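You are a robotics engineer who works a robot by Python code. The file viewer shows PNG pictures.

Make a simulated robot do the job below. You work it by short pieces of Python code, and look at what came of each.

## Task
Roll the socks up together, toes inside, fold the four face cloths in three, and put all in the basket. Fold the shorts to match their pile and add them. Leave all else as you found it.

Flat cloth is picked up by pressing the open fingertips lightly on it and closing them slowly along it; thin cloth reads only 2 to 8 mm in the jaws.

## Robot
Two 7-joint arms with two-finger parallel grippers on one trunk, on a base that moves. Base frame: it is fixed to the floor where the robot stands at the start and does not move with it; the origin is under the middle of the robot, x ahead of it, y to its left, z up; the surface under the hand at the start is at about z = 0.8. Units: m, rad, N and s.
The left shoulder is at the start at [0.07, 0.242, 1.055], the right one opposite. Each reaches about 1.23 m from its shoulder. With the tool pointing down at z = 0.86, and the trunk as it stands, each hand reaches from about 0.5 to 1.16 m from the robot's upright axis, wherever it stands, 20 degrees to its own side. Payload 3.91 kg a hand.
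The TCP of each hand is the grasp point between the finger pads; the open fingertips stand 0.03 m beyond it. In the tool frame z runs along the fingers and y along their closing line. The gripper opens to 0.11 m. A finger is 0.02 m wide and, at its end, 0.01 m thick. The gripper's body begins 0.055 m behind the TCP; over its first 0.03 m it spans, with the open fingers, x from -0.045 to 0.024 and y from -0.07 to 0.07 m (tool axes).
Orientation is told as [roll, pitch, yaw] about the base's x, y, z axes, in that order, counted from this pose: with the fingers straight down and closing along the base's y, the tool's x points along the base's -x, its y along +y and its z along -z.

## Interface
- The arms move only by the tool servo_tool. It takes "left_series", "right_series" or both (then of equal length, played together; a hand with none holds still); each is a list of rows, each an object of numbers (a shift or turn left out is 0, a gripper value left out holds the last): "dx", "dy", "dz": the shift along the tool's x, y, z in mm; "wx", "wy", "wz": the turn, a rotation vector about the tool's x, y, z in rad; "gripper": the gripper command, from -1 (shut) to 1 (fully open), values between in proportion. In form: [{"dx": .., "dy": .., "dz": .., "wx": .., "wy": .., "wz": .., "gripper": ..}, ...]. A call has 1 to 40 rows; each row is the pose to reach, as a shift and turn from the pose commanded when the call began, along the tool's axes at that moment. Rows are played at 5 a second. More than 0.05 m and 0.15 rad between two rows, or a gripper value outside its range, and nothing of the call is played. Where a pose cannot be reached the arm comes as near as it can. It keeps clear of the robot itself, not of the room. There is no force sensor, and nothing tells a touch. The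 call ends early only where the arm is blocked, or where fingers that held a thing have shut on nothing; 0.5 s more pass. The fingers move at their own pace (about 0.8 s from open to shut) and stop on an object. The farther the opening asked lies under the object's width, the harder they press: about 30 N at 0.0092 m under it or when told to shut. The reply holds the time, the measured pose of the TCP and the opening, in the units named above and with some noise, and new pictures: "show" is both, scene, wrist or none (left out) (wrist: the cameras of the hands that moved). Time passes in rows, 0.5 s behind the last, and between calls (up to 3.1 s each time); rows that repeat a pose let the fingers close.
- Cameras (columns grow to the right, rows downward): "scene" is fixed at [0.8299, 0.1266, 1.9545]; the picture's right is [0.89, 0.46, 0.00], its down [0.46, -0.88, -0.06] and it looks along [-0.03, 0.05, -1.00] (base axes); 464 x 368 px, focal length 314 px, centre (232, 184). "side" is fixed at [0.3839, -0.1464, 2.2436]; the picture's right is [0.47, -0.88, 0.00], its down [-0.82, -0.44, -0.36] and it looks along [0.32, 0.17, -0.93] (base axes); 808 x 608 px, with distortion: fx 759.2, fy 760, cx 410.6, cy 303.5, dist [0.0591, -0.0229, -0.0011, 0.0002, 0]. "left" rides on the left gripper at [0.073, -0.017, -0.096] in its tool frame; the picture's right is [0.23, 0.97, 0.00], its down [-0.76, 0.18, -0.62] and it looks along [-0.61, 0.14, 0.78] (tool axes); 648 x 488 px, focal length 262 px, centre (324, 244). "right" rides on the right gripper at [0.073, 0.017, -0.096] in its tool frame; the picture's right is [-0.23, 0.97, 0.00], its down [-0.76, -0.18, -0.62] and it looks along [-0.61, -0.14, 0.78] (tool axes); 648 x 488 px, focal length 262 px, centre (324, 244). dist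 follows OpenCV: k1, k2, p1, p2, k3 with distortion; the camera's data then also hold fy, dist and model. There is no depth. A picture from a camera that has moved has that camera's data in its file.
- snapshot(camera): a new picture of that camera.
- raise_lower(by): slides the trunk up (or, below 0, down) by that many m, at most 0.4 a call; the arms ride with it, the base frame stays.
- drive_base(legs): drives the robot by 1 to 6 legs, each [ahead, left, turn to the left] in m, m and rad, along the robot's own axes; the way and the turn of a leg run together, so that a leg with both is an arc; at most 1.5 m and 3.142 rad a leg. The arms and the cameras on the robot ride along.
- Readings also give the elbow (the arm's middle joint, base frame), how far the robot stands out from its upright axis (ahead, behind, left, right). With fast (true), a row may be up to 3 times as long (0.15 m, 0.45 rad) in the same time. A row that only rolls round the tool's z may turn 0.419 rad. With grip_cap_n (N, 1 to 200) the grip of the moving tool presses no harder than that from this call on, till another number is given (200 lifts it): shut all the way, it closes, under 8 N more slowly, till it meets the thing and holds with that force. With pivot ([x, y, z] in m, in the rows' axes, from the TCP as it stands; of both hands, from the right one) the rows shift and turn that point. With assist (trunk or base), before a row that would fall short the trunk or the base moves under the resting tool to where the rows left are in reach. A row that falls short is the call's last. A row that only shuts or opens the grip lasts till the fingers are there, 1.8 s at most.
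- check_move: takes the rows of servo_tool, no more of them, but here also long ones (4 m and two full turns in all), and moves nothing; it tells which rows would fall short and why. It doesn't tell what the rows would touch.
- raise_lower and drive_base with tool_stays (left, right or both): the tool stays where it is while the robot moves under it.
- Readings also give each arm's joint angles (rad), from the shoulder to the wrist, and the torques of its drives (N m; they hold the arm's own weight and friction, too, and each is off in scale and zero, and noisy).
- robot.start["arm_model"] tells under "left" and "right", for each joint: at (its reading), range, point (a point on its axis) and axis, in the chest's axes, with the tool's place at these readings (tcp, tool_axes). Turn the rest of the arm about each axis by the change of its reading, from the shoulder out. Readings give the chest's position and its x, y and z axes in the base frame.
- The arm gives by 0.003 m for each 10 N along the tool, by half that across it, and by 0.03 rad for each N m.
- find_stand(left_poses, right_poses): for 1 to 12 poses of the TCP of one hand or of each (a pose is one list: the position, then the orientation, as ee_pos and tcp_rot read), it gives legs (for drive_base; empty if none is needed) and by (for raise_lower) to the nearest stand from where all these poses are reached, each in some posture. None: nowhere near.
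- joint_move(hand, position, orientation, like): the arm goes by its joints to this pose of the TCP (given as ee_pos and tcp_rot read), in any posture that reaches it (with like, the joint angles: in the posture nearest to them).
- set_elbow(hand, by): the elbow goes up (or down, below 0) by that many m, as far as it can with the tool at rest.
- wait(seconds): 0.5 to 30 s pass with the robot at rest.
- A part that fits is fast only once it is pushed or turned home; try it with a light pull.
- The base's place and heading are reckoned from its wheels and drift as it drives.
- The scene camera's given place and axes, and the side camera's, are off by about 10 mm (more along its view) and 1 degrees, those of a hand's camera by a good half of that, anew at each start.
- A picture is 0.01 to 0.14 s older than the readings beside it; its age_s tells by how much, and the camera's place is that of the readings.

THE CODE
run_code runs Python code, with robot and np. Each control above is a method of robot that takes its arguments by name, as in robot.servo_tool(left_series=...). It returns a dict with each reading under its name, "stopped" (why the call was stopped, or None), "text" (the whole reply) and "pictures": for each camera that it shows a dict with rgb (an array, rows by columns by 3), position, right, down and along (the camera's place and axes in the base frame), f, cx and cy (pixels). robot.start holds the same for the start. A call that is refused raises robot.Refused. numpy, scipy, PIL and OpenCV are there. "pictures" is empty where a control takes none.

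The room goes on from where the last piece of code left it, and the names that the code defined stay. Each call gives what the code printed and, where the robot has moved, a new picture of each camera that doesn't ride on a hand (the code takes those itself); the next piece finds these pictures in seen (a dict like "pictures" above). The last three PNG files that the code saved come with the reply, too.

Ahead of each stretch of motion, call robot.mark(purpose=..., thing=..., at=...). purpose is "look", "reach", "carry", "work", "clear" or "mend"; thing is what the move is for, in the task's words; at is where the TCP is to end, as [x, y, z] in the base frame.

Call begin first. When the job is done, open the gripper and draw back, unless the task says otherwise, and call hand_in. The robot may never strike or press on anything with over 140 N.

Request:
begin()

```text
The code runs in /workdir/runs/start0.
clock: 0.0
left_ee_pos: [0.534, 0.355, 1.0417]
left_tcp_rot: [-0.004, 0.002, -0.003]
left_gripper_width: 0.11
left_joint angles: [2.143, 1.286, -1.784, 2.283, 1.908, -1.717, 1.002]
left_joint torques: [25.39, -17.63, 16.75, -7.54, -0.15, -0.33, 0.04]
left_elbow: [0.232, 0.751, 1.15]
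right_ee_pos: [0.8247, -0.3271, 1.0135]
right_tcp_rot: [0.0, 0.0, 0.0]
right_gripper_width: 0.11
right_joint angles: [1.815, 0.888, -1.627, 1.635, -1.412, 1.689, -2.389]
right_joint torques: [44.87, -5.31, 17.57, 0.81, -0.27, -0.07, -0.11]
right_elbow: [0.429, -0.639, 1.143]
trunk travel left (down, up): [-0.5, 0.44]
robot x, y, heading: [-0.0009, 0.0008, -0.002]
stands out: [0.88, 0.27, 0.84, 0.72]
chest position: [0.0086, 0.0007, 1.0543]
chest axes: [[1.0, -0.0001, -0.0082], [0.0001, 1.0, -0.0007], [0.0082, 0.0007, 1.0]]
at 0 s; pictures: scene, side
```

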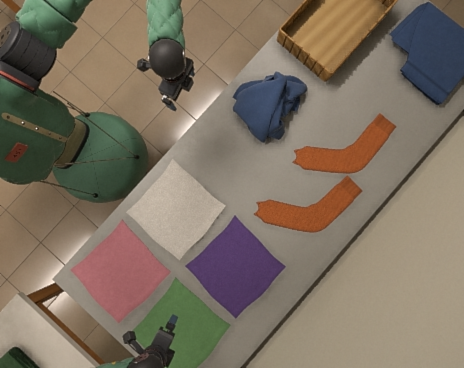

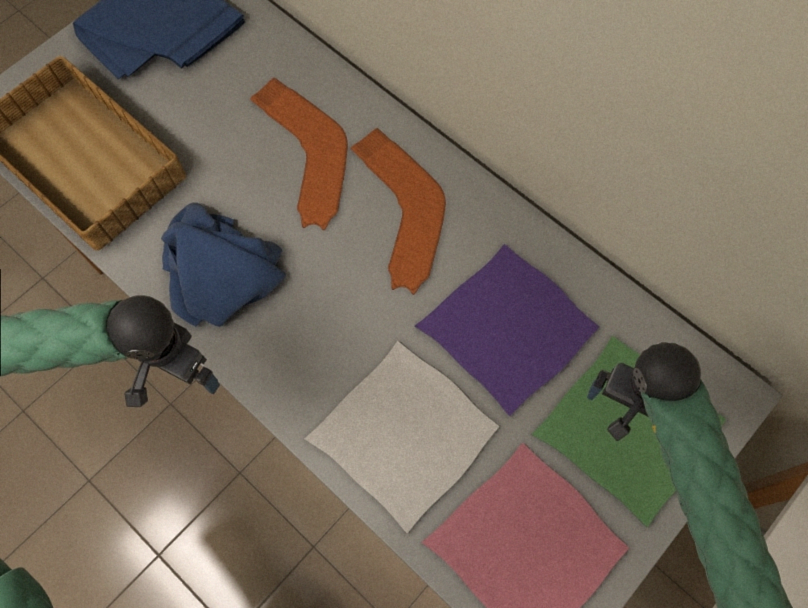

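```python
import numpy as np, cv2, json
from PIL import Image
print(robot.start.keys())
print(robot.start['text'])
print(robot.start['arm_model'])
for k,v in robot.start['pictures'].items():
    print(k, {a:(b if a!='rgb' else b.shape) for a,b in v.items()})
S={}
for c in ['scene','side','left','right']:
    r=robot.snapshot(camera=c)
    S[c]=r['pictures'][c]
    print(c,{a:(b if a!='rgb' else b.shape) for a,b in S[c].items()})
Image.fromarray(S['scene']['rgb']).resize((1392,1104),Image.LANCZOS).save('a.png')
Image.fromarray(S['left']['rgb']).save('b.png')
Image.fromarray(S['right']['rgb']).save('c.png')
```

```text
dict_keys(['stopped', 'text', 'clock', 'left_ee_pos', 'left_tcp_rot', 'left_gripper_width', 'left_joint angles', 'left_joint torques', 'left_elbow', 'right_ee_pos', 'right_tcp_rot', 'right_gripper_width', 'right_joint angles', 'right_joint torques', 'right_elbow', 'trunk travel left (down, up)', 'robot x, y, heading', 'stands out', 'chest position', 'chest axes', 'pictures', 'arm_model'])
clock: 0.0
left_ee_pos: [0.534, 0.355, 1.0417]
left_tcp_rot: [-0.004, 0.002, -0.003]
left_gripper_width: 0.11
left_joint angles: [2.143, 1.286, -1.784, 2.283, 1.908, -1.717, 1.002]
left_joint torques: [25.39, -17.63, 16.75, -7.54, -0.15, -0.33, 0.04]
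left_elbow: [0.232, 0.751, 1.15]
right_ee_pos: [0.8247, -0.3271, 1.0135]
right_tcp_rot: [0.0, 0.0, 0.0]
right_gripper_width: 0.11
right_joint angles: [1.815, 0.888, -1.627, 1.635, -1.412, 1.689, -2.389]
right_joint torques: [44.87, -5.31, 17.57, 0.81, -0.27, -0.07, -0.11]
right_elbow: [0.429, -0.639, 1.143]
trunk travel left (down, up): [-0.5, 0.44]
robot x, y, heading: [-0.0009, 0.0008, -0.002]
stands out: [0.88, 0.27, 0.84, 0.72]
chest position: [0.0086, 0.0007, 1.0543]
chest axes: [[1.0, -0.0001, -0.0082], [0.0001, 1.0, -0.0007], [0.0082, 0.0007, 1.0]]
{'left': {'at': [2.14257, 1.28543, -1.78355, 2.28237, 1.90817, -1.71705, 1.00164], 'range': [[-1.15192, 2.96706], [-0.40143, 2.56563], [-2.56563, 2.56563], [0.03491, 2.51327], [-2.86234, 2.86234], [-2.00713, 2.00713], [-3.00197, 3.00197]], 'point': [[0.0614, 0.1552, 0.0013], [0.0614, 0.2418, 0.0014], [0.0996, 0.3975, 0.0265], [0.2221, 0.7505, 0.0977], [0.3349, 0.6374, 0.1348], [0.5142, 0.3539, 0.1871], [0.5149, 0.3538, 0.1321]], 'axis': [[0.0, -1.0, -0.0007], [-0.5479, -0.0006, 0.8365], [-0.2354, -0.9595, -0.1548], [0.3661, 0.06, -0.9286], [-0.5281, 0.8351, -0.1542], [-0.8442, -0.5359, -0.011], [-0.0139, 0.0014, 0.9999]], 'slides': [False, False, False, False, False, False, False], 'tcp': [0.5168, 0.3536, -0.0028], 'tool_axes': [[-0.9999, 0.0035, -0.0139], [0.0035, 1.0, -0.0013], [0.0139, -0.0014, -0.9999]]}, 'right': {'at': [1.81584, 0.88925, -1.62612, 1.6359, -1.41249, 1.6893, -2.38936], 'range': [[-1.15192, 2.96706], [-0.40143, 2.56563], [-2.56563, 2.56563], [0.03491, 2.51327], [-2.86234, 2.86234], [-2.00713, 2.00713], [-3.00197, 3.00197]], 'point': [[0.0614, -0.1566, 0.0011], [0.0614, -0.2432, 0.0011], [0.1603, -0.3692, 0.0266], [0.4196, -0.6399, 0.0914], [0.5596, -0.5588, 0.1184], [0.805, -0.3285, 0.1628], [0.8059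, -0.3285, 0.1078]], 'axis': [[0.0, -1.0, -0.0007], [0.2505, 0.0006, -0.9681], [0.6099, -0.7767, 0.1573], [-0.2086, 0.0342, 0.9774], [0.7231, 0.6782, 0.1306], [-0.6831, 0.7303, -0.01], [0.016, 0.0012, -0.9999]], 'slides': [False, False, False, False, False, False, False], 'tcp': [0.8081, -0.3283, -0.0272], 'tool_axes': [[-0.9999, 0.0001, -0.016], [0.0001, 1.0, 0.0012], [0.016, 0.0012, -0.9999]]}}
scene {'position': array([0.8299, 0.1266, 1.9545]), 'right': array([0.8857, 0.4642, 0.    ]), 'down': array([ 0.4634, -0.884 , -0.0614]), 'along': array([-0.0285,  0.0544, -0.9981]), 'f': 313.5, 'cx': 232.0, 'cy': 184.0, 'age_s': 0.025, 'rgb': (368, 464, 3)}
right {'position': array([ 0.7523, -0.3093,  1.1097]), 'right': array([2.280e-01, 9.737e-01, 4.000e-04]), 'down': array([ 0.7619, -0.1786,  0.6225]), 'along': array([ 0.6063, -0.1415, -0.7826]), 'f': 261.8, 'cx': 324.0, 'cy': 244.0, 'age_s': 0.044, 'rgb': (488, 648, 3)}
left {'position': array([0.4612, 0.3384, 1.1371]), 'right': array([-0.2232,  0.9748, -0.0014]), 'down': array([0.7642, 0.1759, 0.6205]), 'along': array([ 0.6052,  0.1374, -0.7841]), 'f': 261.8, 'cx': 324.0, 'cy': 244.0, 'age_s': 0.046, 'rgb': (488, 648, 3)}
side {'position': array([ 0.3839, -0.1464,  2.2436]), 'right': array([ 0.4668, -0.8844,  0.    ]), 'down': array([-0.8246, -0.4353, -0.3614]), 'along': array([ 0.3196,  0.1687, -0.9324]), 'f': 759.2, 'cx': 410.6, 'cy': 303.5, 'fy': 760.0, 'dist': array([ 0.0591, -0.0229, -0.0011,  0.0002,  0.    ]), 'model': 'radial', 'age_s': 0.033, 'rgb': (608, 808, 3)}
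scene {'position': array([0.8299, 0.1266, 1.9545]), 'right': array([0.8857, 0.4642, 0.    ]), 'down': array([ 0.4634, -0.884 , -0.0614]), 'along': array([-0.0285,  0.0544, -0.9981]), 'f': 313.5, 'cx': 232.0, 'cy': 184.0, 'age_s': 0.025, 'rgb': (368, 464, 3)}
side {'position': array([ 0.3839, -0.1464,  2.2436]), 'right': array([ 0.4668, -0.8844,  0.    ]), 'down': array([-0.8246, -0.4353, -0.3614]), 'along': array([ 0.3196,  0.1687, -0.9324]), 'f': 759.2, 'cx': 410.6, 'cy': 303.5, 'fy': 760.0, 'dist': array([ 0.0591, -0.0229, -0.0011,  0.0002,  0.    ]), 'model': 'radial', 'age_s': 0.033, 'rgb': (608, 808, 3)}
left {'position': array([0.4612, 0.3384, 1.1371]), 'right': array([-0.2232,  0.9748, -0.0014]), 'down': array([0.7642, 0.1759, 0.6205]), 'along': array([ 0.6052,  0.1374, -0.7841]), 'f': 261.8, 'cx': 324.0, 'cy': 244.0, 'age_s': 0.046, 'rgb': (488, 648, 3)}
right {'position': array([ 0.7523, -0.3093,  1.1097]), 'right': array([2.280e-01, 9.737e-01, 4.000e-04]), 'down': array([ 0.7619, -0.1786,  0.6225]), 'along': array([ 0.6063, -0.1415, -0.7826]), 'f': 261.8, 'cx': 324.0, 'cy': 244.0, 'age_s': 0.044, 'rgb': (488, 648, 3)}
at 0 s; pictures: a.png, b.png, c.png
```

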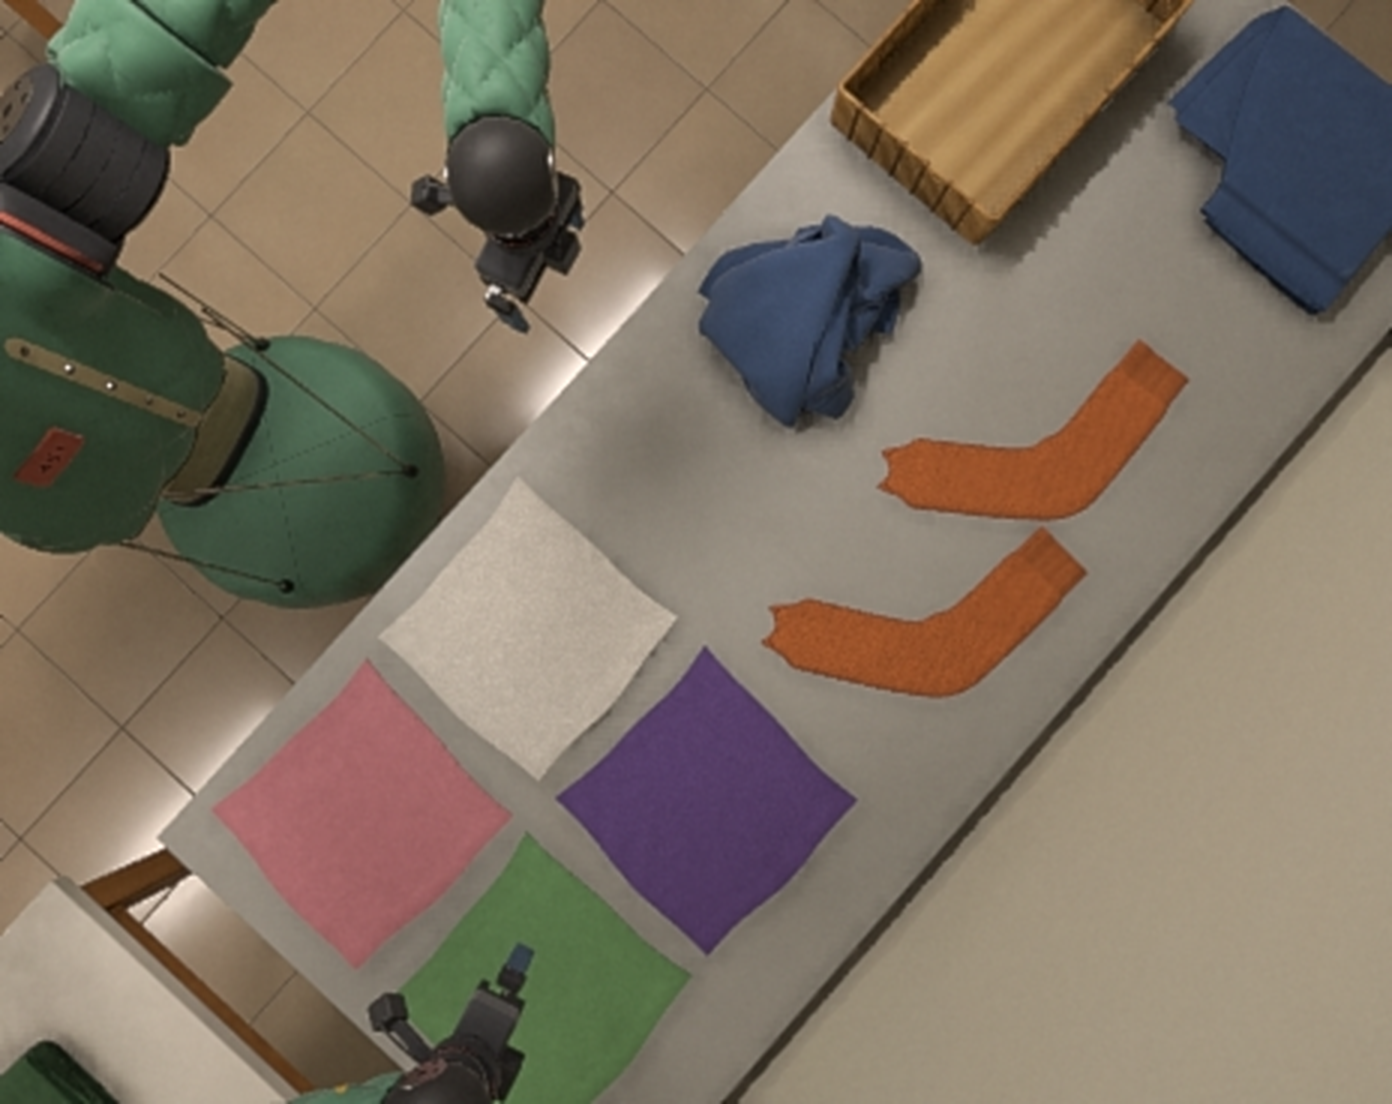

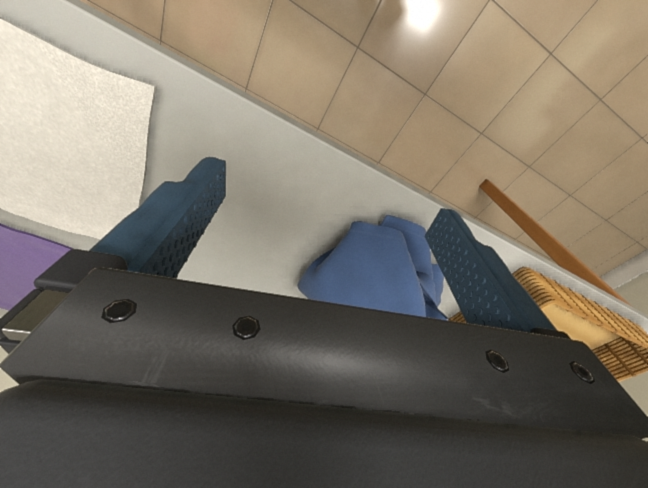

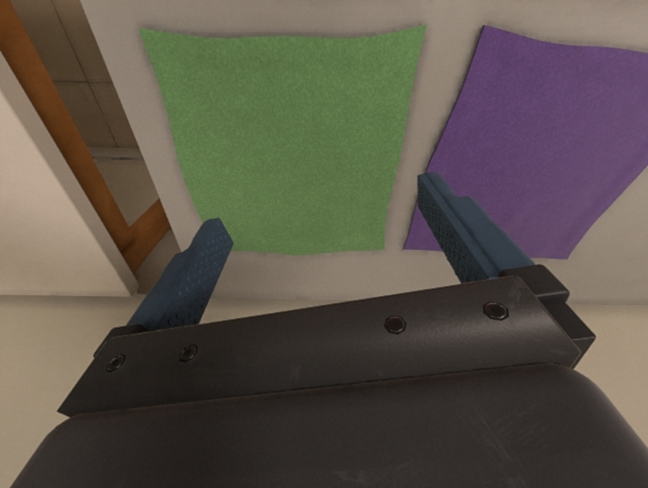

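```python
def proj(cam,P):
    P=np.asarray(P,float); d=P-cam['position']
    x=d@cam['right']; y=d@cam['down']; z=d@cam['along']
    x=x/z;y=y/z
    if 'dist' in cam:
        k1,k2,p1,p2,k3=cam['dist']; r2=x*x+y*y; rr=1+k1*r2+k2*r2**2+k3*r2**3
        x,y=x*rr+2*p1*x*y+p2*(r2+2*x*x), y*rr+p1*(r2+2*y*y)+2*p2*x*y
    return np.stack([cam['cx']+cam['f']*x, cam['cy']+cam.get('fy',cam['f'])*y],-1)
def ray(cam,u,v):
    x=(u-cam['cx'])/cam['f']; y=(v-cam['cy'])/cam.get('fy',cam['f'])
    if 'dist' in cam:
        x,y=cv2.undistortPoints(np.array([[[x,y]]],float),np.eye(3),np.array(cam['dist']))[0,0]
    d=x*cam['right']+y*cam['down']+cam['along']; return d/np.linalg.norm(d)
def unp(cam,u,v,z=0.8):
    d=ray(cam,u,v); return cam['position']+d*(z-cam['position'][2])/d[2]
def tri(obs):
    A=np.zeros((3,3));b=np.zeros(3)
    for cam,u,v in obs:
        d=ray(cam,u,v);M=np.eye(3)-np.outer(d,d);A+=M;b+=M@cam['position']
    P=np.linalg.solve(A,b)
    return P,[float(np.linalg.norm(proj(c,P)-[u,v])) for c,u,v in obs]
im=S['side']['rgb']
Image.fromarray(im).resize((1616,1216),Image.LANCZOS).save('a.png')
Image.fromarray(im[0:140,40:280]).resize((1440,840),Image.LANCZOS).save('b.png')
Image.fromarray(im[180:350,140:310]).resize((1020,1020),Image.LANCZOS).save('c.png')
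for (a,b) in [((520/3,478/3),(398,341)),((678/3,618/3),(499,426)),((539/3,780/3),(408,533)),((379/3,636/3),(305,439)),((705/3,646/3),(416,326)),((857/3,800/3),(505,244))]:
    print(unp(S['scene'],*a).round(3),unp(S['side'],*b).round(3))
```

```text
[0.562 0.17  0.8  ] [0.796 0.1   0.8  ]
[0.815 0.108 0.8  ] [ 0.735 -0.152  0.8  ]
[ 0.757 -0.144  0.8  ] [ 0.481 -0.09   0.8  ]
[ 0.501 -0.082  0.8  ] [0.541 0.164 0.8  ]
[0.86  0.093 0.8  ] [0.841 0.082 0.8  ]
[1.109 0.014 0.8  ] [1.09  0.002 0.8  ]
at 0 s; pictures: a.png, b.png, c.png
```

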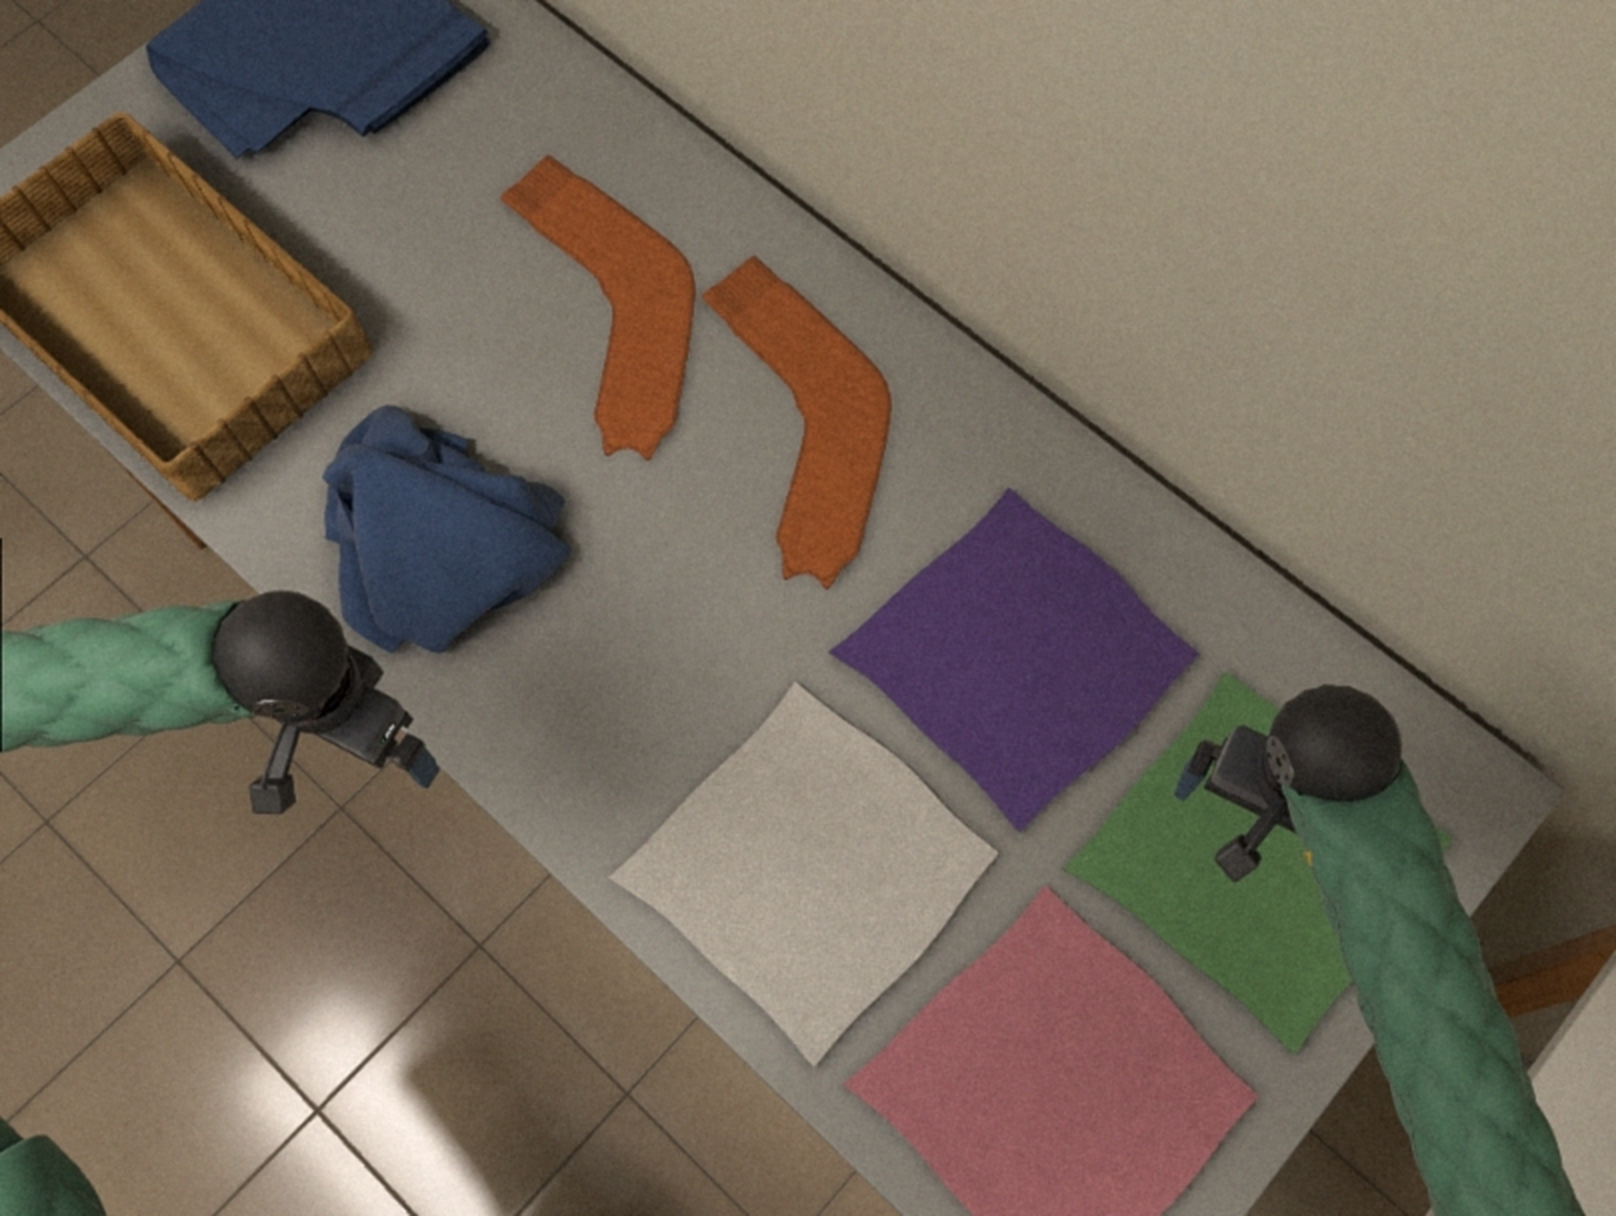

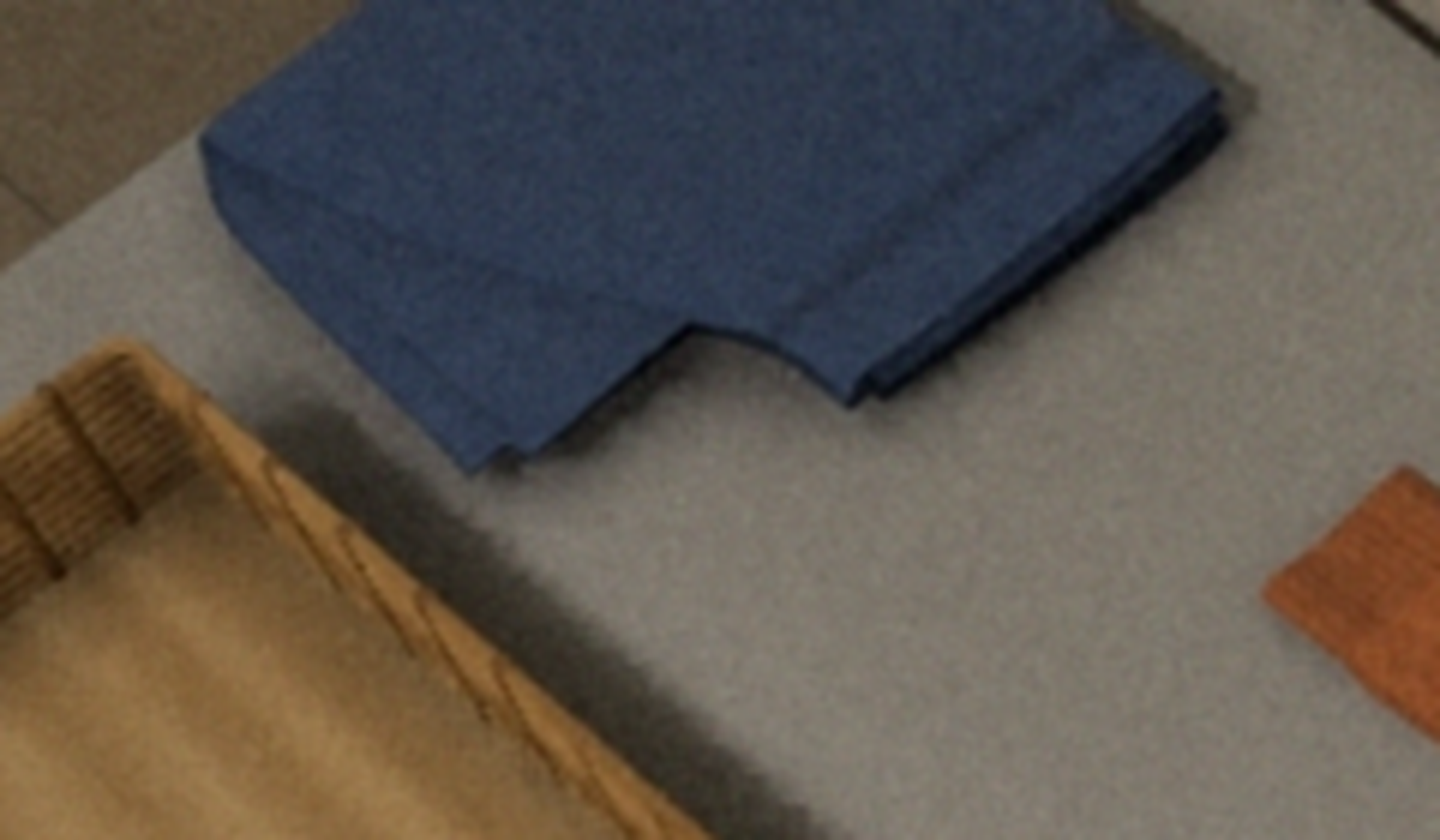

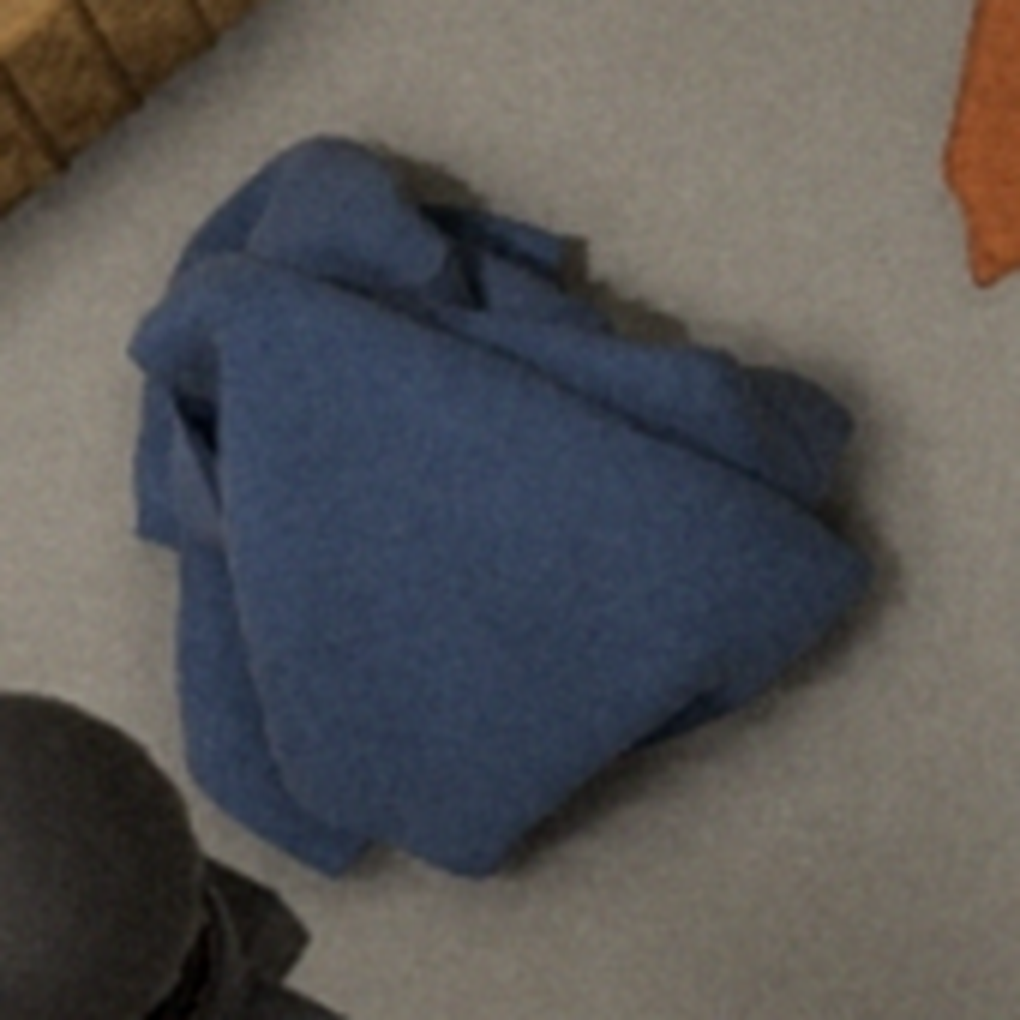

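```python
from PIL import ImageDraw
def ortho(cam,xr=(0.3,1.5),yr=(-0.6,1.4),z=0.8,res=0.0015,grid=0.1,fn=None,pts=None):
    # picture: up = +x, left = +y
    xs=np.arange(xr[1],xr[0],-res); ys=np.arange(yr[1],yr[0],-res)
    X,Y=np.meshgrid(xs,ys,indexing='ij')
    P=np.stack([X,Y,np.full_like(X,z)],-1)
    uv=proj(cam,P).astype(np.float32)
    dep=(P-cam['position'])@cam['along']
    uv[dep<0.02]=-10
    out=cv2.remap(cam['rgb'],uv[...,0],uv[...,1],cv2.INTER_CUBIC)
    im=Image.fromarray(out); d=ImageDraw.Draw(im,'RGBA')
    if grid:
        for x in np.arange(np.ceil(xr[0]/grid)*grid,xr[1],grid):
            r=(xr[1]-x)/res; d.line([(0,r),(im.width,r)],fill=(255,255,0,70)); d.text((2,r),f'{x:.2f}',fill=(255,255,0,255))
        for y in np.arange(np.ceil(yr[0]/grid)*grid,yr[1],grid):
            c=(yr[1]-y)/res; d.line([(c,0),(c,im.height)],fill=(255,255,0,70)); d.text((c+2,2),f'{y:.2f}',fill=(255,255,0,255))
    if pts is not None:
        for p in pts:
            r=(xr[1]-p[0])/res;c=(yr[1]-p[1])/res; d.ellipse([c-3,r-3,c+3,r+3],outline=(255,0,0,255))
    if fn: im.save(fn)
    return im
ortho(S['scene'],fn='a.png'); ortho(S['side'],fn='b.png')
# correspondences
obs=[
 [('scene',520/3,478/3),('side',305,439),('left',155,85)],
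 [('scene',678/3,618/3),('side',398,341)],
 [('scene',539/3,780/3),('side',499,426)],
 [('scene',379/3,636/3),('side',408,533)],
 [('scene',705/3,646/3),('side',416,326)],
 [('scene',857/3,800/3),('side',505,244),('right',568,259)],
 [('scene',707/3,955/3),('side',599.5,327),('right',404,249)],
 [('scene',556/3,798/3),('side',510,415.5),('right',485,25)],
 [('scene',527/3,831/3),('side',532,434),('right',426,25)],
 [('scene',691/3,974/3),('side',613,336),('right',385,249)],
 [('side',648,526),('right',141,26)],
]
for o in obs:
    print([unp(S[c],u,v).round(3)[:2].tolist() for c,u,v in o], tri([(S[c],u,v) for c,u,v in o]))
```

```text
[[0.562, 0.17], [0.541, 0.164], [0.544, 0.164]] (array([0.54894521, 0.16527289, 0.78739685]), [2.937732137607685, 3.8034425316108273, 7.749657004258422])
[[0.815, 0.108], [0.796, 0.1]] (array([0.81336   , 0.10804487, 0.74180921]), [0.4425165794836835, 0.8048605669694551])
[[0.757, -0.144], [0.735, -0.152]] (array([ 0.75146812, -0.1550656 ,  0.74176823]), [0.8310300702449013, 1.5557421735122896])
[[0.501, -0.082], [0.481, -0.09]] (array([ 0.48550811, -0.08937661,  0.74805949]), [0.5133384837854971, 1.0226103915846814])
[[0.86, 0.093], [0.841, 0.082]] (array([0.86124684, 0.09163461, 0.7371609 ]), [0.253644246834525, 0.4524406513489606])
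[[1.109, 0.014], [1.09, 0.002], [1.11, 0.004]] (array([1.10585147, 0.00728046, 0.79367672]), [2.0401636680266084, 5.962765352961788, 4.887677175929115])
[[1.033, -0.233], [1.011, -0.244], [1.03, -0.248]] (array([ 1.0314469 , -0.24321069,  0.78461409]), [1.9550547124575826, 6.343879440862319, 5.993406903469858])
[[0.785, -0.153], [0.764, -0.162], [0.778, -0.165]] (array([ 0.77839543, -0.15888236,  0.77543304]), [1.618682438371368, 4.550501785127197, 5.416744898870261])
[[0.773, -0.204], [0.751, -0.214], [0.766, -0.217]] (array([ 0.76610935, -0.21254652,  0.76720954]), [1.4153302032925157, 3.90874294631442, 5.121851644278802])
[[1.027, -0.261], [1.006, -0.275], [1.023, -0.276]] (array([ 1.02534051, -0.27319713,  0.78421006]), [2.0776808336860615, 6.080294905561704, 5.663558737639883])
[[0.697, -0.469], [0.708, -0.47]] (array([ 0.70309625, -0.47556272,  0.78222404]), [2.0387298614993874, 3.979462046942131])
at 0 s; pictures: a.png, b.png
```

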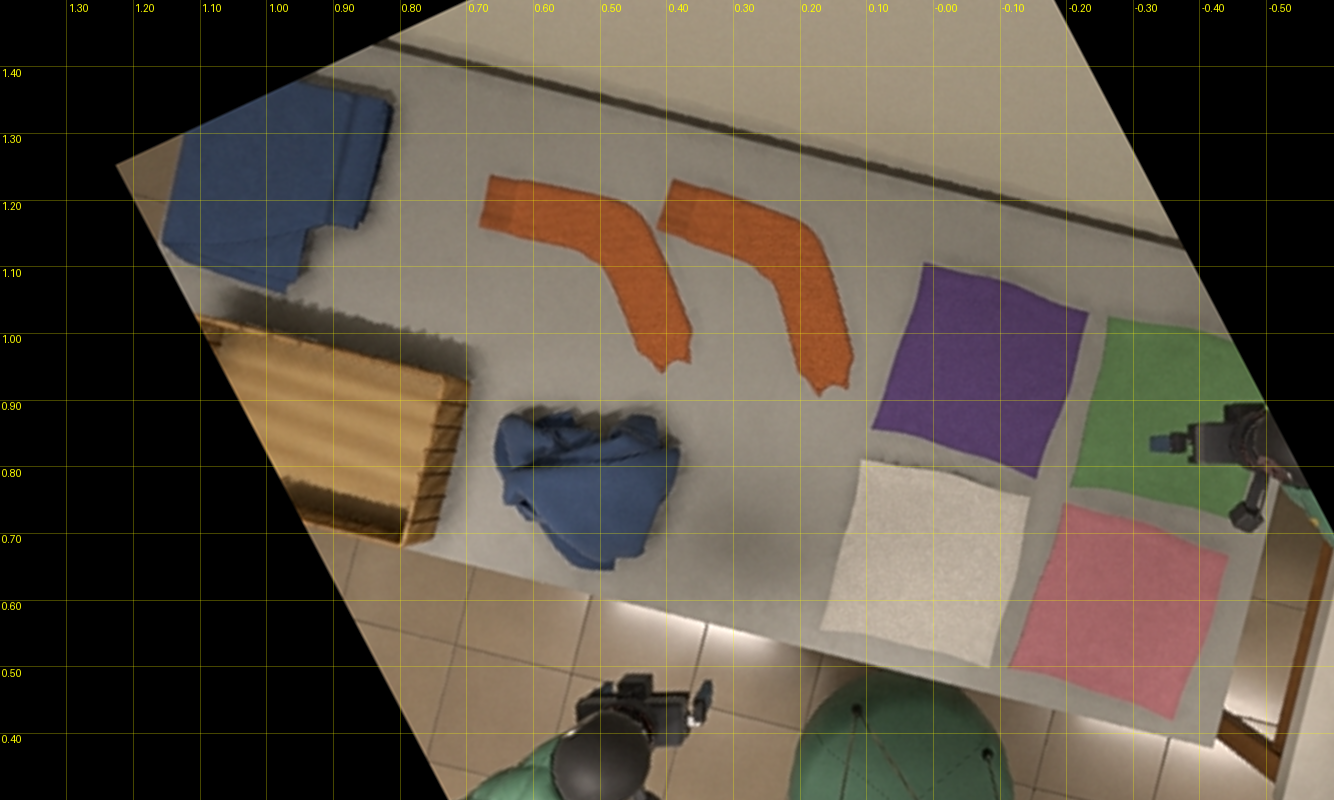

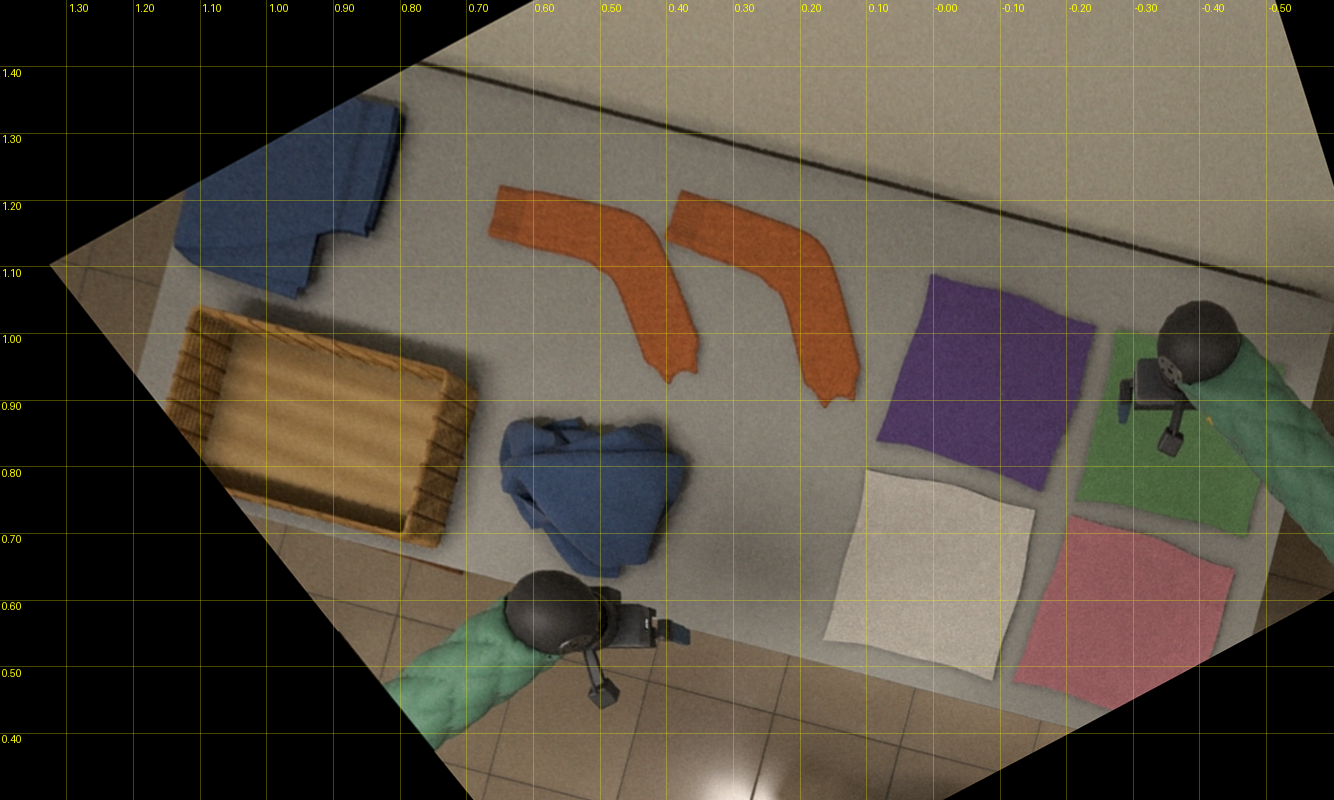

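```python
import time
r=robot.snapshot(camera='side'); print(r.keys()); print(r['text'])
print([m for m in dir(robot) if not m.startswith('_')])
def avg(c,n=8):
    ps=[robot.snapshot(camera=c)['pictures'][c] for i in range(n)]
    p=dict(ps[-1]); p['rgb']=np.mean([q['rgb'].astype(float) for q in ps],0).round().astype(np.uint8); return p
t=time.time()
A={c:avg(c) for c in ['scene','side']}
print(time.time()-t)
def boost(im,g=1.8):
    a=np.asarray(im).astype(float)*g; return Image.fromarray(np.clip(a,0,255).astype(np.uint8))
boost(ortho(A['scene'],(1.0,1.45),(0.75,1.25),z=0.83,res=0.0005,grid=0.05),2.2).save('a.png')
boost(ortho(A['side'],(1.0,1.45),(0.75,1.25),z=0.83,res=0.0005,grid=0.05),2.2).save('b.png')
boost(ortho(A['side'],(0.85,1.3),(0.05,0.75),z=0.8,res=0.0005,grid=0.05),1.3).save('c.png')
```

```text
dict_keys(['stopped', 'text', 'taken', 'pictures'])
taken
['Refused', 'start']
6.1881325244903564
at 0 s; pictures: a.png, b.png, c.png
```

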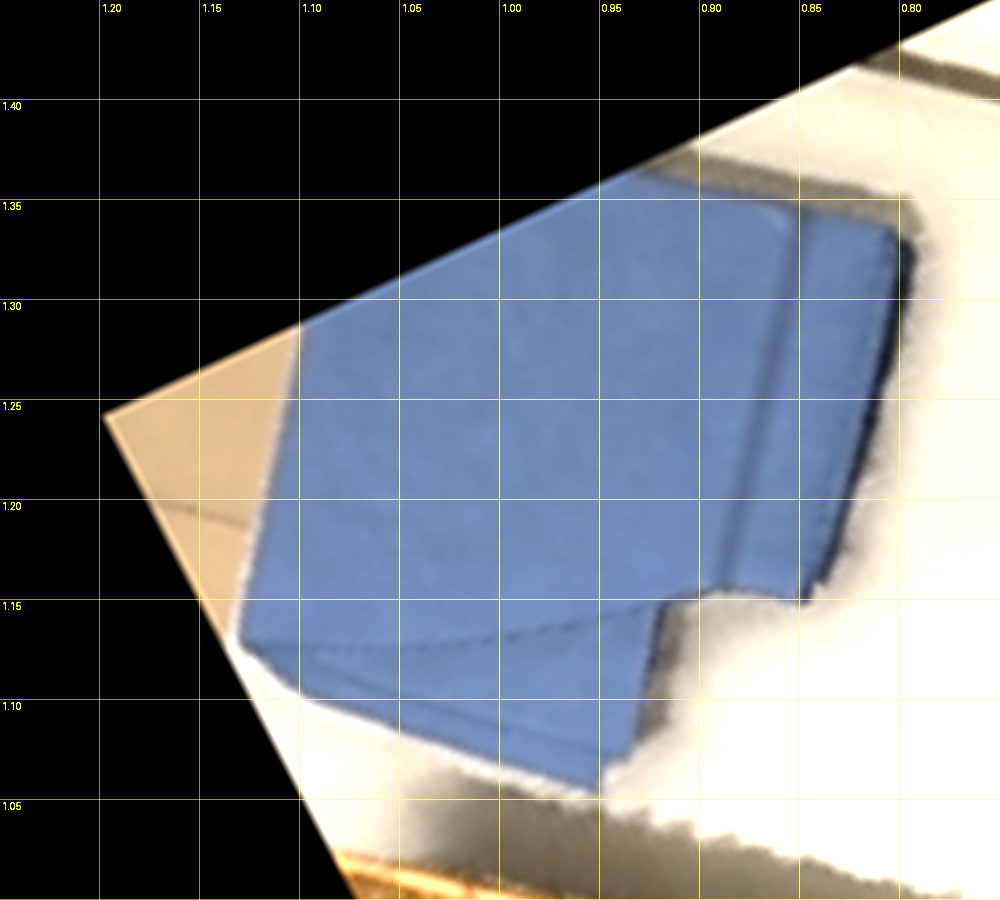

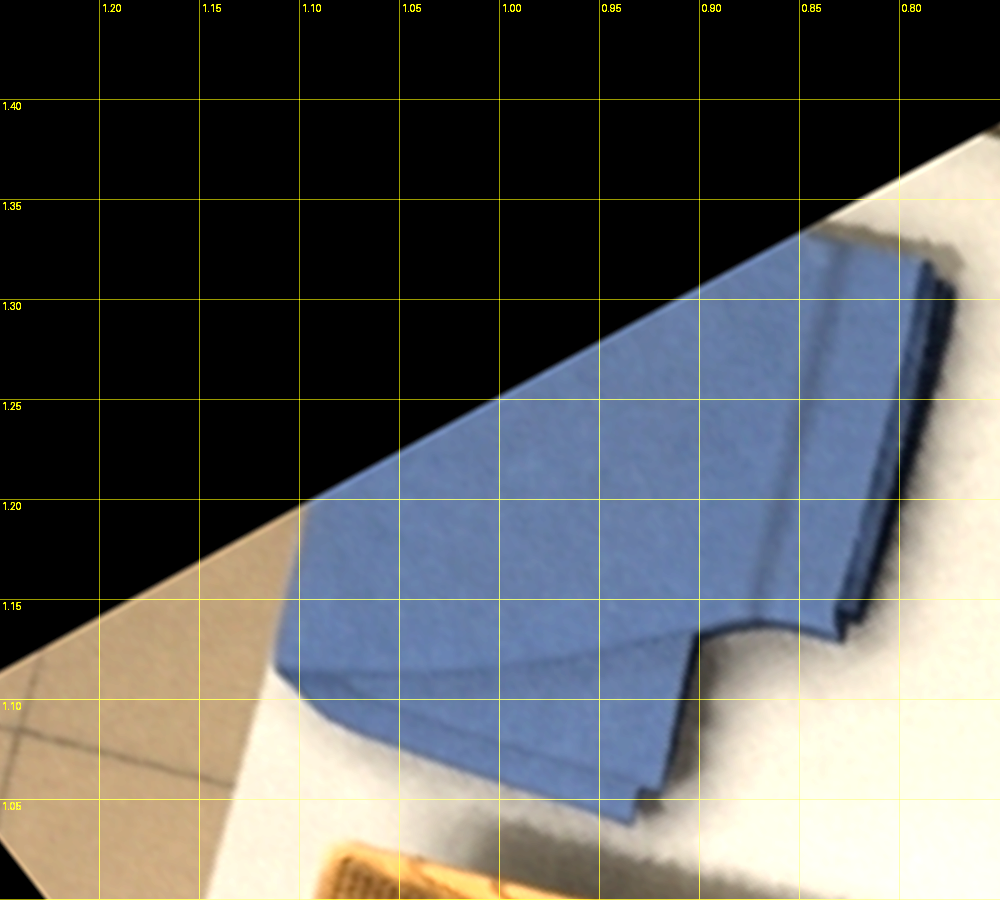

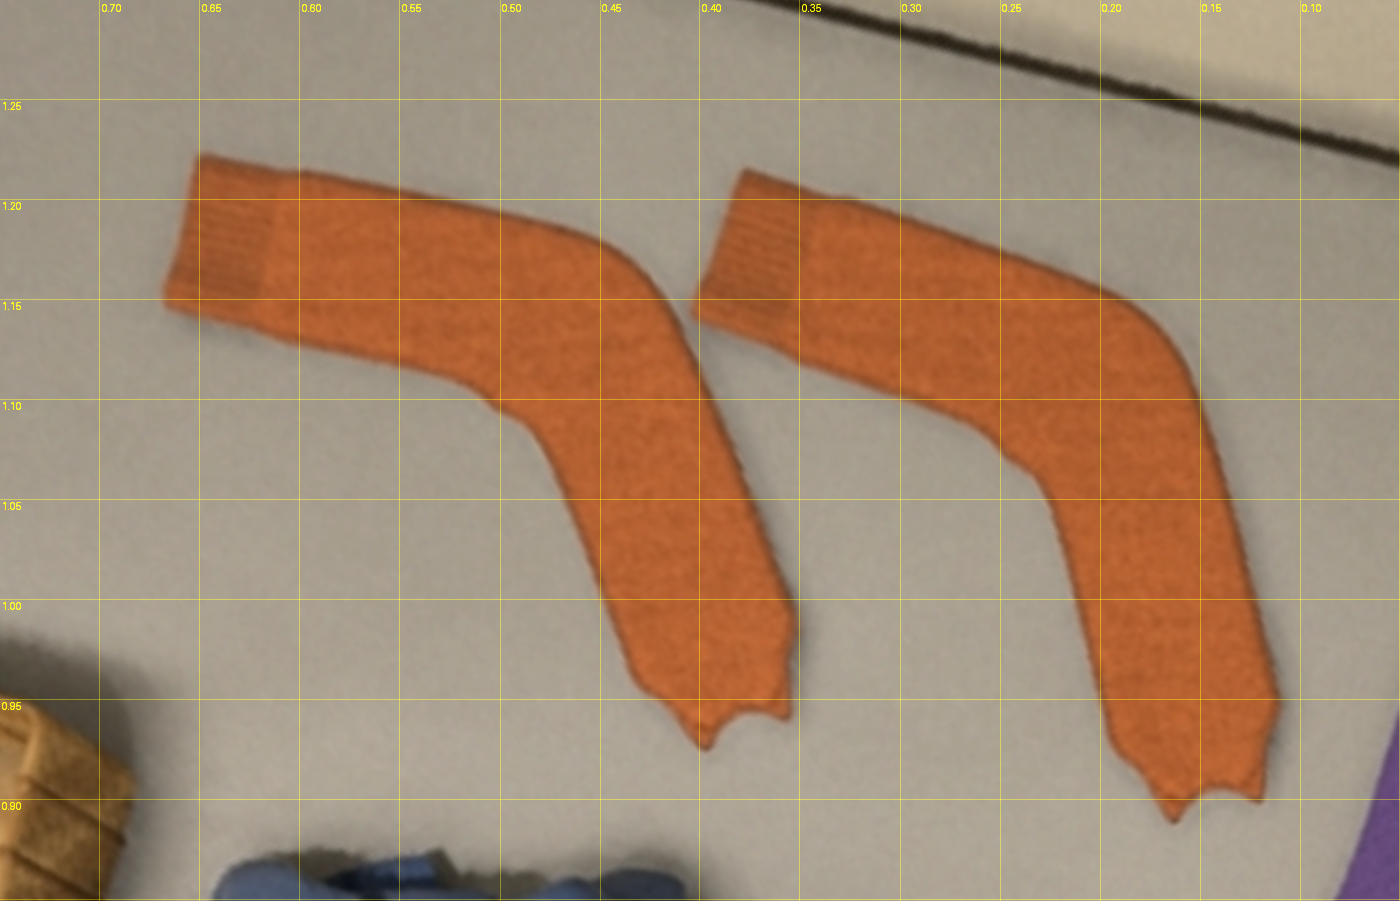

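```python
lib=r'''
import numpy as np, cv2
from scipy.spatial.transform import Rotation as Rot, Slerp
from scipy.optimize import least_squares
from PIL import Image, ImageDraw
TH=np.radians(-13.8)
U=np.array([np.cos(TH),np.sin(TH),0]);V=np.array([-np.sin(TH),np.cos(TH),0]);Z=np.array([0,0,1.])
def W(u,v,z=0.): return u*U+v*V+z*Z
def T(p): p=np.asarray(p,float); return np.stack([p@U,p@V,p[...,2]],-1)
R0=np.diag([-1.,1,-1])
def rpy2R(r): return Rot.from_euler('xyz',r).as_matrix()@R0
def R2rpy(R): return Rot.from_matrix(R@R0.T).as_euler('xyz')
def ori(yaw=0,roll=0,pitch=0):
    # degrees, in table frame. roll>0: fingers point to the hand's +y ; pitch>0: fingers point to the hand's back (-x, camera side)
    return Rot.from_euler('z',TH+np.radians(yaw)).as_matrix()@Rot.from_euler('y',np.radians(pitch)).as_matrix()@Rot.from_euler('x',np.radians(roll)).as_matrix()@R0
def gval(w): return float(np.clip(2*w/0.11-1,-1,1))
'''
exec(lib)
AM=robot.start['arm_model']
def fk(h,q,full=False):
    m=AM[h]; R=np.eye(3); t=np.zeros(3); pts=[];axs=[]
    for i in range(7):
        a=np.array(m['axis'][i]);a/=np.linalg.norm(a);p=np.array(m['point'][i])
        pts.append(R@p+t);axs.append(R@a)
        Ri=Rot.from_rotvec(a*(q[i]-m['at'][i])).as_matrix()
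        t=t+R@(p-Ri@p); R=R@Ri
    P=R@np.array(m['tcp'])+t; Rt=R@np.array(m['tool_axes']).T
    return (P,Rt,np.array(pts),np.array(axs)) if full else (P,Rt)
def ik(h,p,R,q0,chest,Rc,wreg=0.002):
    pl=Rc.T@(p-chest);Rl=Rc.T@R; rg=np.array(AM[h]['range'])
    def f(q):
        P,Rt=fk(h,q); return np.r_[P-pl,0.2*Rot.from_matrix(Rt@Rl.T).as_rotvec(),wreg*(q-q0)]
    s=least_squares(f,np.clip(q0,rg[:,0]+0.06,rg[:,1]-0.06),bounds=(rg[:,0]+0.05,rg[:,1]-0.05))
    return s.x,np.linalg.norm(s.fun[:6])
np.set_printoptions(precision=3,suppress=True,linewidth=160)
Rc=Rot.from_euler('z',TH).as_matrix()
for zc in [1.055,1.2]:
  for h in ['left','right']:
    ch=W(0.15,0.62,zc); q0=np.array(AM[h]['at'])
    print(zc,h)
    for (u,v,yaw) in [(0.83,0.6,-57),(0.96,0.69,-57),(0.99,0.75,-5),(0.99,0.9,-5)]:
        for roll in [45,-55]:
            q,e=ik(h,W(u,v,0.85),ori(yaw,roll),q0,ch,Rc); print(u,v,yaw,roll,q,round(e,4))
```

```text
1.055 left
0.83 0.6 -57 45 [ 1.893  0.267 -2.053  2.034  1.111 -1.627  0.796] 0.0
0.83 0.6 -57 -55 [ 1.384  0.533 -1.501  1.607  2.376 -1.5    0.03 ] 0.0
0.96 0.69 -57 45 [ 1.886  0.402 -2.109  1.852  1.029 -1.459  0.549] 0.0
0.96 0.69 -57 -55 [ 1.405  0.495 -1.486  1.244  2.376 -1.753 -0.175] 0.0
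0.99 0.75 -5 45 [ 1.822  0.322 -2.094  1.511  1.443 -1.829  1.008] 0.0
0.99 0.75 -5 -55 [ 1.389  0.786 -1.494  1.539  2.317 -1.008  0.377] 0.0
0.99 0.9 -5 45 [ 1.856  0.546 -2.142  1.606  1.329 -1.775  0.902] 0.0
0.99 0.9 -5 -55 [ 1.414  0.939 -1.531  1.472  2.431 -1.155  0.192] 0.0
1.055 right
0.83 0.6 -57 45 [ 1.11   0.711 -1.222  2.215 -2.405  1.27  -0.711] 0.0001
0.83 0.6 -57 -55 [ 1.807  0.221 -2.115  1.489 -0.779  1.957 -1.034] 0.0
0.96 0.69 -57 45 [ 1.193  0.485 -1.256  1.856 -2.373  1.191 -0.812] 0.0001
0.96 0.69 -57 -55 [ 1.863 -0.174 -2.516  0.954 -0.519  1.957 -1.441] 0.0125
0.99 0.75 -5 45 [ 1.386  0.417 -1.45   1.517 -1.378  0.897 -2.088] 0.0
0.99 0.75 -5 -55 [ 1.813 -0.271 -2.324  0.96  -1.296  1.957 -2.083] 0.0001
0.99 0.9 -5 45 [ 1.396  0.166 -1.461  1.335 -1.45   0.876 -2.002] 0.0
0.99 0.9 -5 -55 [ 1.688 -0.351 -2.03   0.811 -1.548  1.957 -2.064] 0.054
1.2 left
0.83 0.6 -57 45 [ 1.707  0.211 -2.164  1.954  0.935 -1.582  0.893] 0.0
0.83 0.6 -57 -55 [ 1.243  0.501 -1.561  1.515  2.267 -1.448 -0.107] 0.0
0.96 0.69 -57 45 [ 1.716  0.348 -2.194  1.774  0.878 -1.394  0.663] 0.0
0.96 0.69 -57 -55 [ 1.274  0.45  -1.534  1.14   2.283 -1.694 -0.323] 0.0001
0.99 0.75 -5 45 [ 1.655  0.28  -2.147  1.431  1.353 -1.725  1.069] 0.0
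0.99 0.75 -5 -55 [ 1.215  0.74  -1.491  1.446  2.283 -0.952  0.224] 0.0
0.99 0.9 -5 45 [ 1.685  0.499 -2.188  1.528  1.245 -1.661  0.981] 0.0
0.99 0.9 -5 -55 [ 1.231  0.886 -1.516  1.377  2.404 -1.094  0.037] 0.0
1.2 right
0.83 0.6 -57 45 [ 0.845  0.691 -1.211  2.129 -2.633  1.146 -0.779] 0.0001
0.83 0.6 -57 -55 [ 1.555  0.222 -2.04   1.395 -0.99   1.935 -1.019] 0.0
0.96 0.69 -57 45 [ 0.972  0.462 -1.238  1.779 -2.559  1.078 -0.865] 0.0001
0.96 0.69 -57 -55 [ 1.619 -0.209 -2.516  0.769 -0.636  1.957 -1.456] 0.0027
0.99 0.75 -5 45 [ 1.234  0.392 -1.491  1.437 -1.433  0.797 -2.202] 0.0
0.99 0.75 -5 -55 [ 1.55  -0.267 -2.23   0.827 -1.539  1.957 -2.051] 0.0001
0.99 0.9 -5 45 [ 1.245  0.142 -1.504  1.251 -1.5    0.779 -2.115] 0.0
0.99 0.9 -5 -55 [ 1.415 -0.351 -1.872  0.712 -1.897  1.957 -2.067] 0.0565
at 0 s; pictures: none, as the robot has not moved
```

```python
LAST=robot.start
CMD={}
WID={'left':0.11,'right':0.11}
def meas(h,r=None):
    r=r or LAST
    return np.array(r[h+'_ee_pos'],float),rpy2R(r[h+'_tcp_rot'])
def sync(*hs):
    for h in hs or ('left','right'): CMD[h]=meas(h)
def status():
    for h in ('left','right'):
        p,R=meas(h); e=p-CMD[h][0]
        print(h,'T',T(p).round(4),'err mm',(T(e)*1000).round(1),'rot err',Rot.from_matrix(R@CMD[h][1].T).as_rotvec().round(3),'w',LAST[h+'_gripper_width'],'q',np.round(LAST[h+'_joint angles'],2))
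    print('clock',LAST['clock'],'stopped',LAST['stopped'],'chest',T(LAST['chest position']).round(3))
def drive_to(u,v,yaw=0,**kw):
    global LAST
    x,y,hd=LAST['robot x, y, heading']
    g=W(u,v); d=np.array([g[0]-x,g[1]-y]); c,s=np.cos(hd),np.sin(hd)
    d=np.array([c*d[0]+s*d[1],-s*d[0]+c*d[1]]); th=TH+np.radians(yaw)-hd
    if abs(th)>1e-4:
        Vm=np.array([[np.sin(th),-(1-np.cos(th))],[1-np.cos(th),np.sin(th)]])/th; d=np.linalg.solve(Vm,d)
    LAST=robot.drive_base(legs=[[float(d[0]),float(d[1]),float(th)]],**kw); sync(); return LAST
sync()
VIEWS=[]  # (stand, camera name, cam, tcp pose)
STAND=0
def keep(c,n=3):
    p=avg(c,n); p['stand']=STAND; p['name']=c
    if c in('left','right'): p['tcp']=meas(c)
    VIEWS.append(p); return p
L0=keep('left');R0v=keep('right')
robot.mark(purpose='reach',thing='socks',at=W(0.97,0.3,1.01).tolist())
drive_to(0.15,0.62); STAND=1
print(LAST['text'])
L1=keep('left');R1=keep('right')
Image.fromarray(np.hstack([L1['rgb'],R1['rgb']])).save('a.png')
```

```text
clock: 3.8
left_ee_pos: [0.8971, 0.7761, 1.0422]
left_tcp_rot: [-0.003, 0.003, -0.248]
left_gripper_width: 0.11
left_joint angles: [2.143, 1.286, -1.784, 2.283, 1.909, -1.717, 1.002]
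left_joint torques: [25.33, -16.86, 17.16, -8.01, -0.22, -0.3, 0.07]
left_elbow: [0.7, 1.234, 1.15]
right_ee_pos: [1.0152, 0.0439, 1.0136]
right_tcp_rot: [0.0, 0.0, -0.244]
right_gripper_width: 0.11
right_joint angles: [1.815, 0.89, -1.627, 1.637, -1.412, 1.689, -2.389]
right_joint torques: [45.02, -6.23, 17.33, -0.13, -0.37, 0.01, 0.0]
right_elbow: [0.556, -0.163, 1.143]
trunk travel left (down, up): [-0.5, 0.44]
robot x, y, heading: [0.2942, 0.5599, -0.245]
stands out: [0.88, 0.27, 0.84, 0.72]
chest position: [0.3023, 0.5587, 1.0543]
chest axes: [[0.9706, -0.2408, -0.0079], [0.2408, 0.9706, -0.0004], [0.0078, -0.0015, 1.0]]
at 4 s; pictures: scene, side, a.png
```

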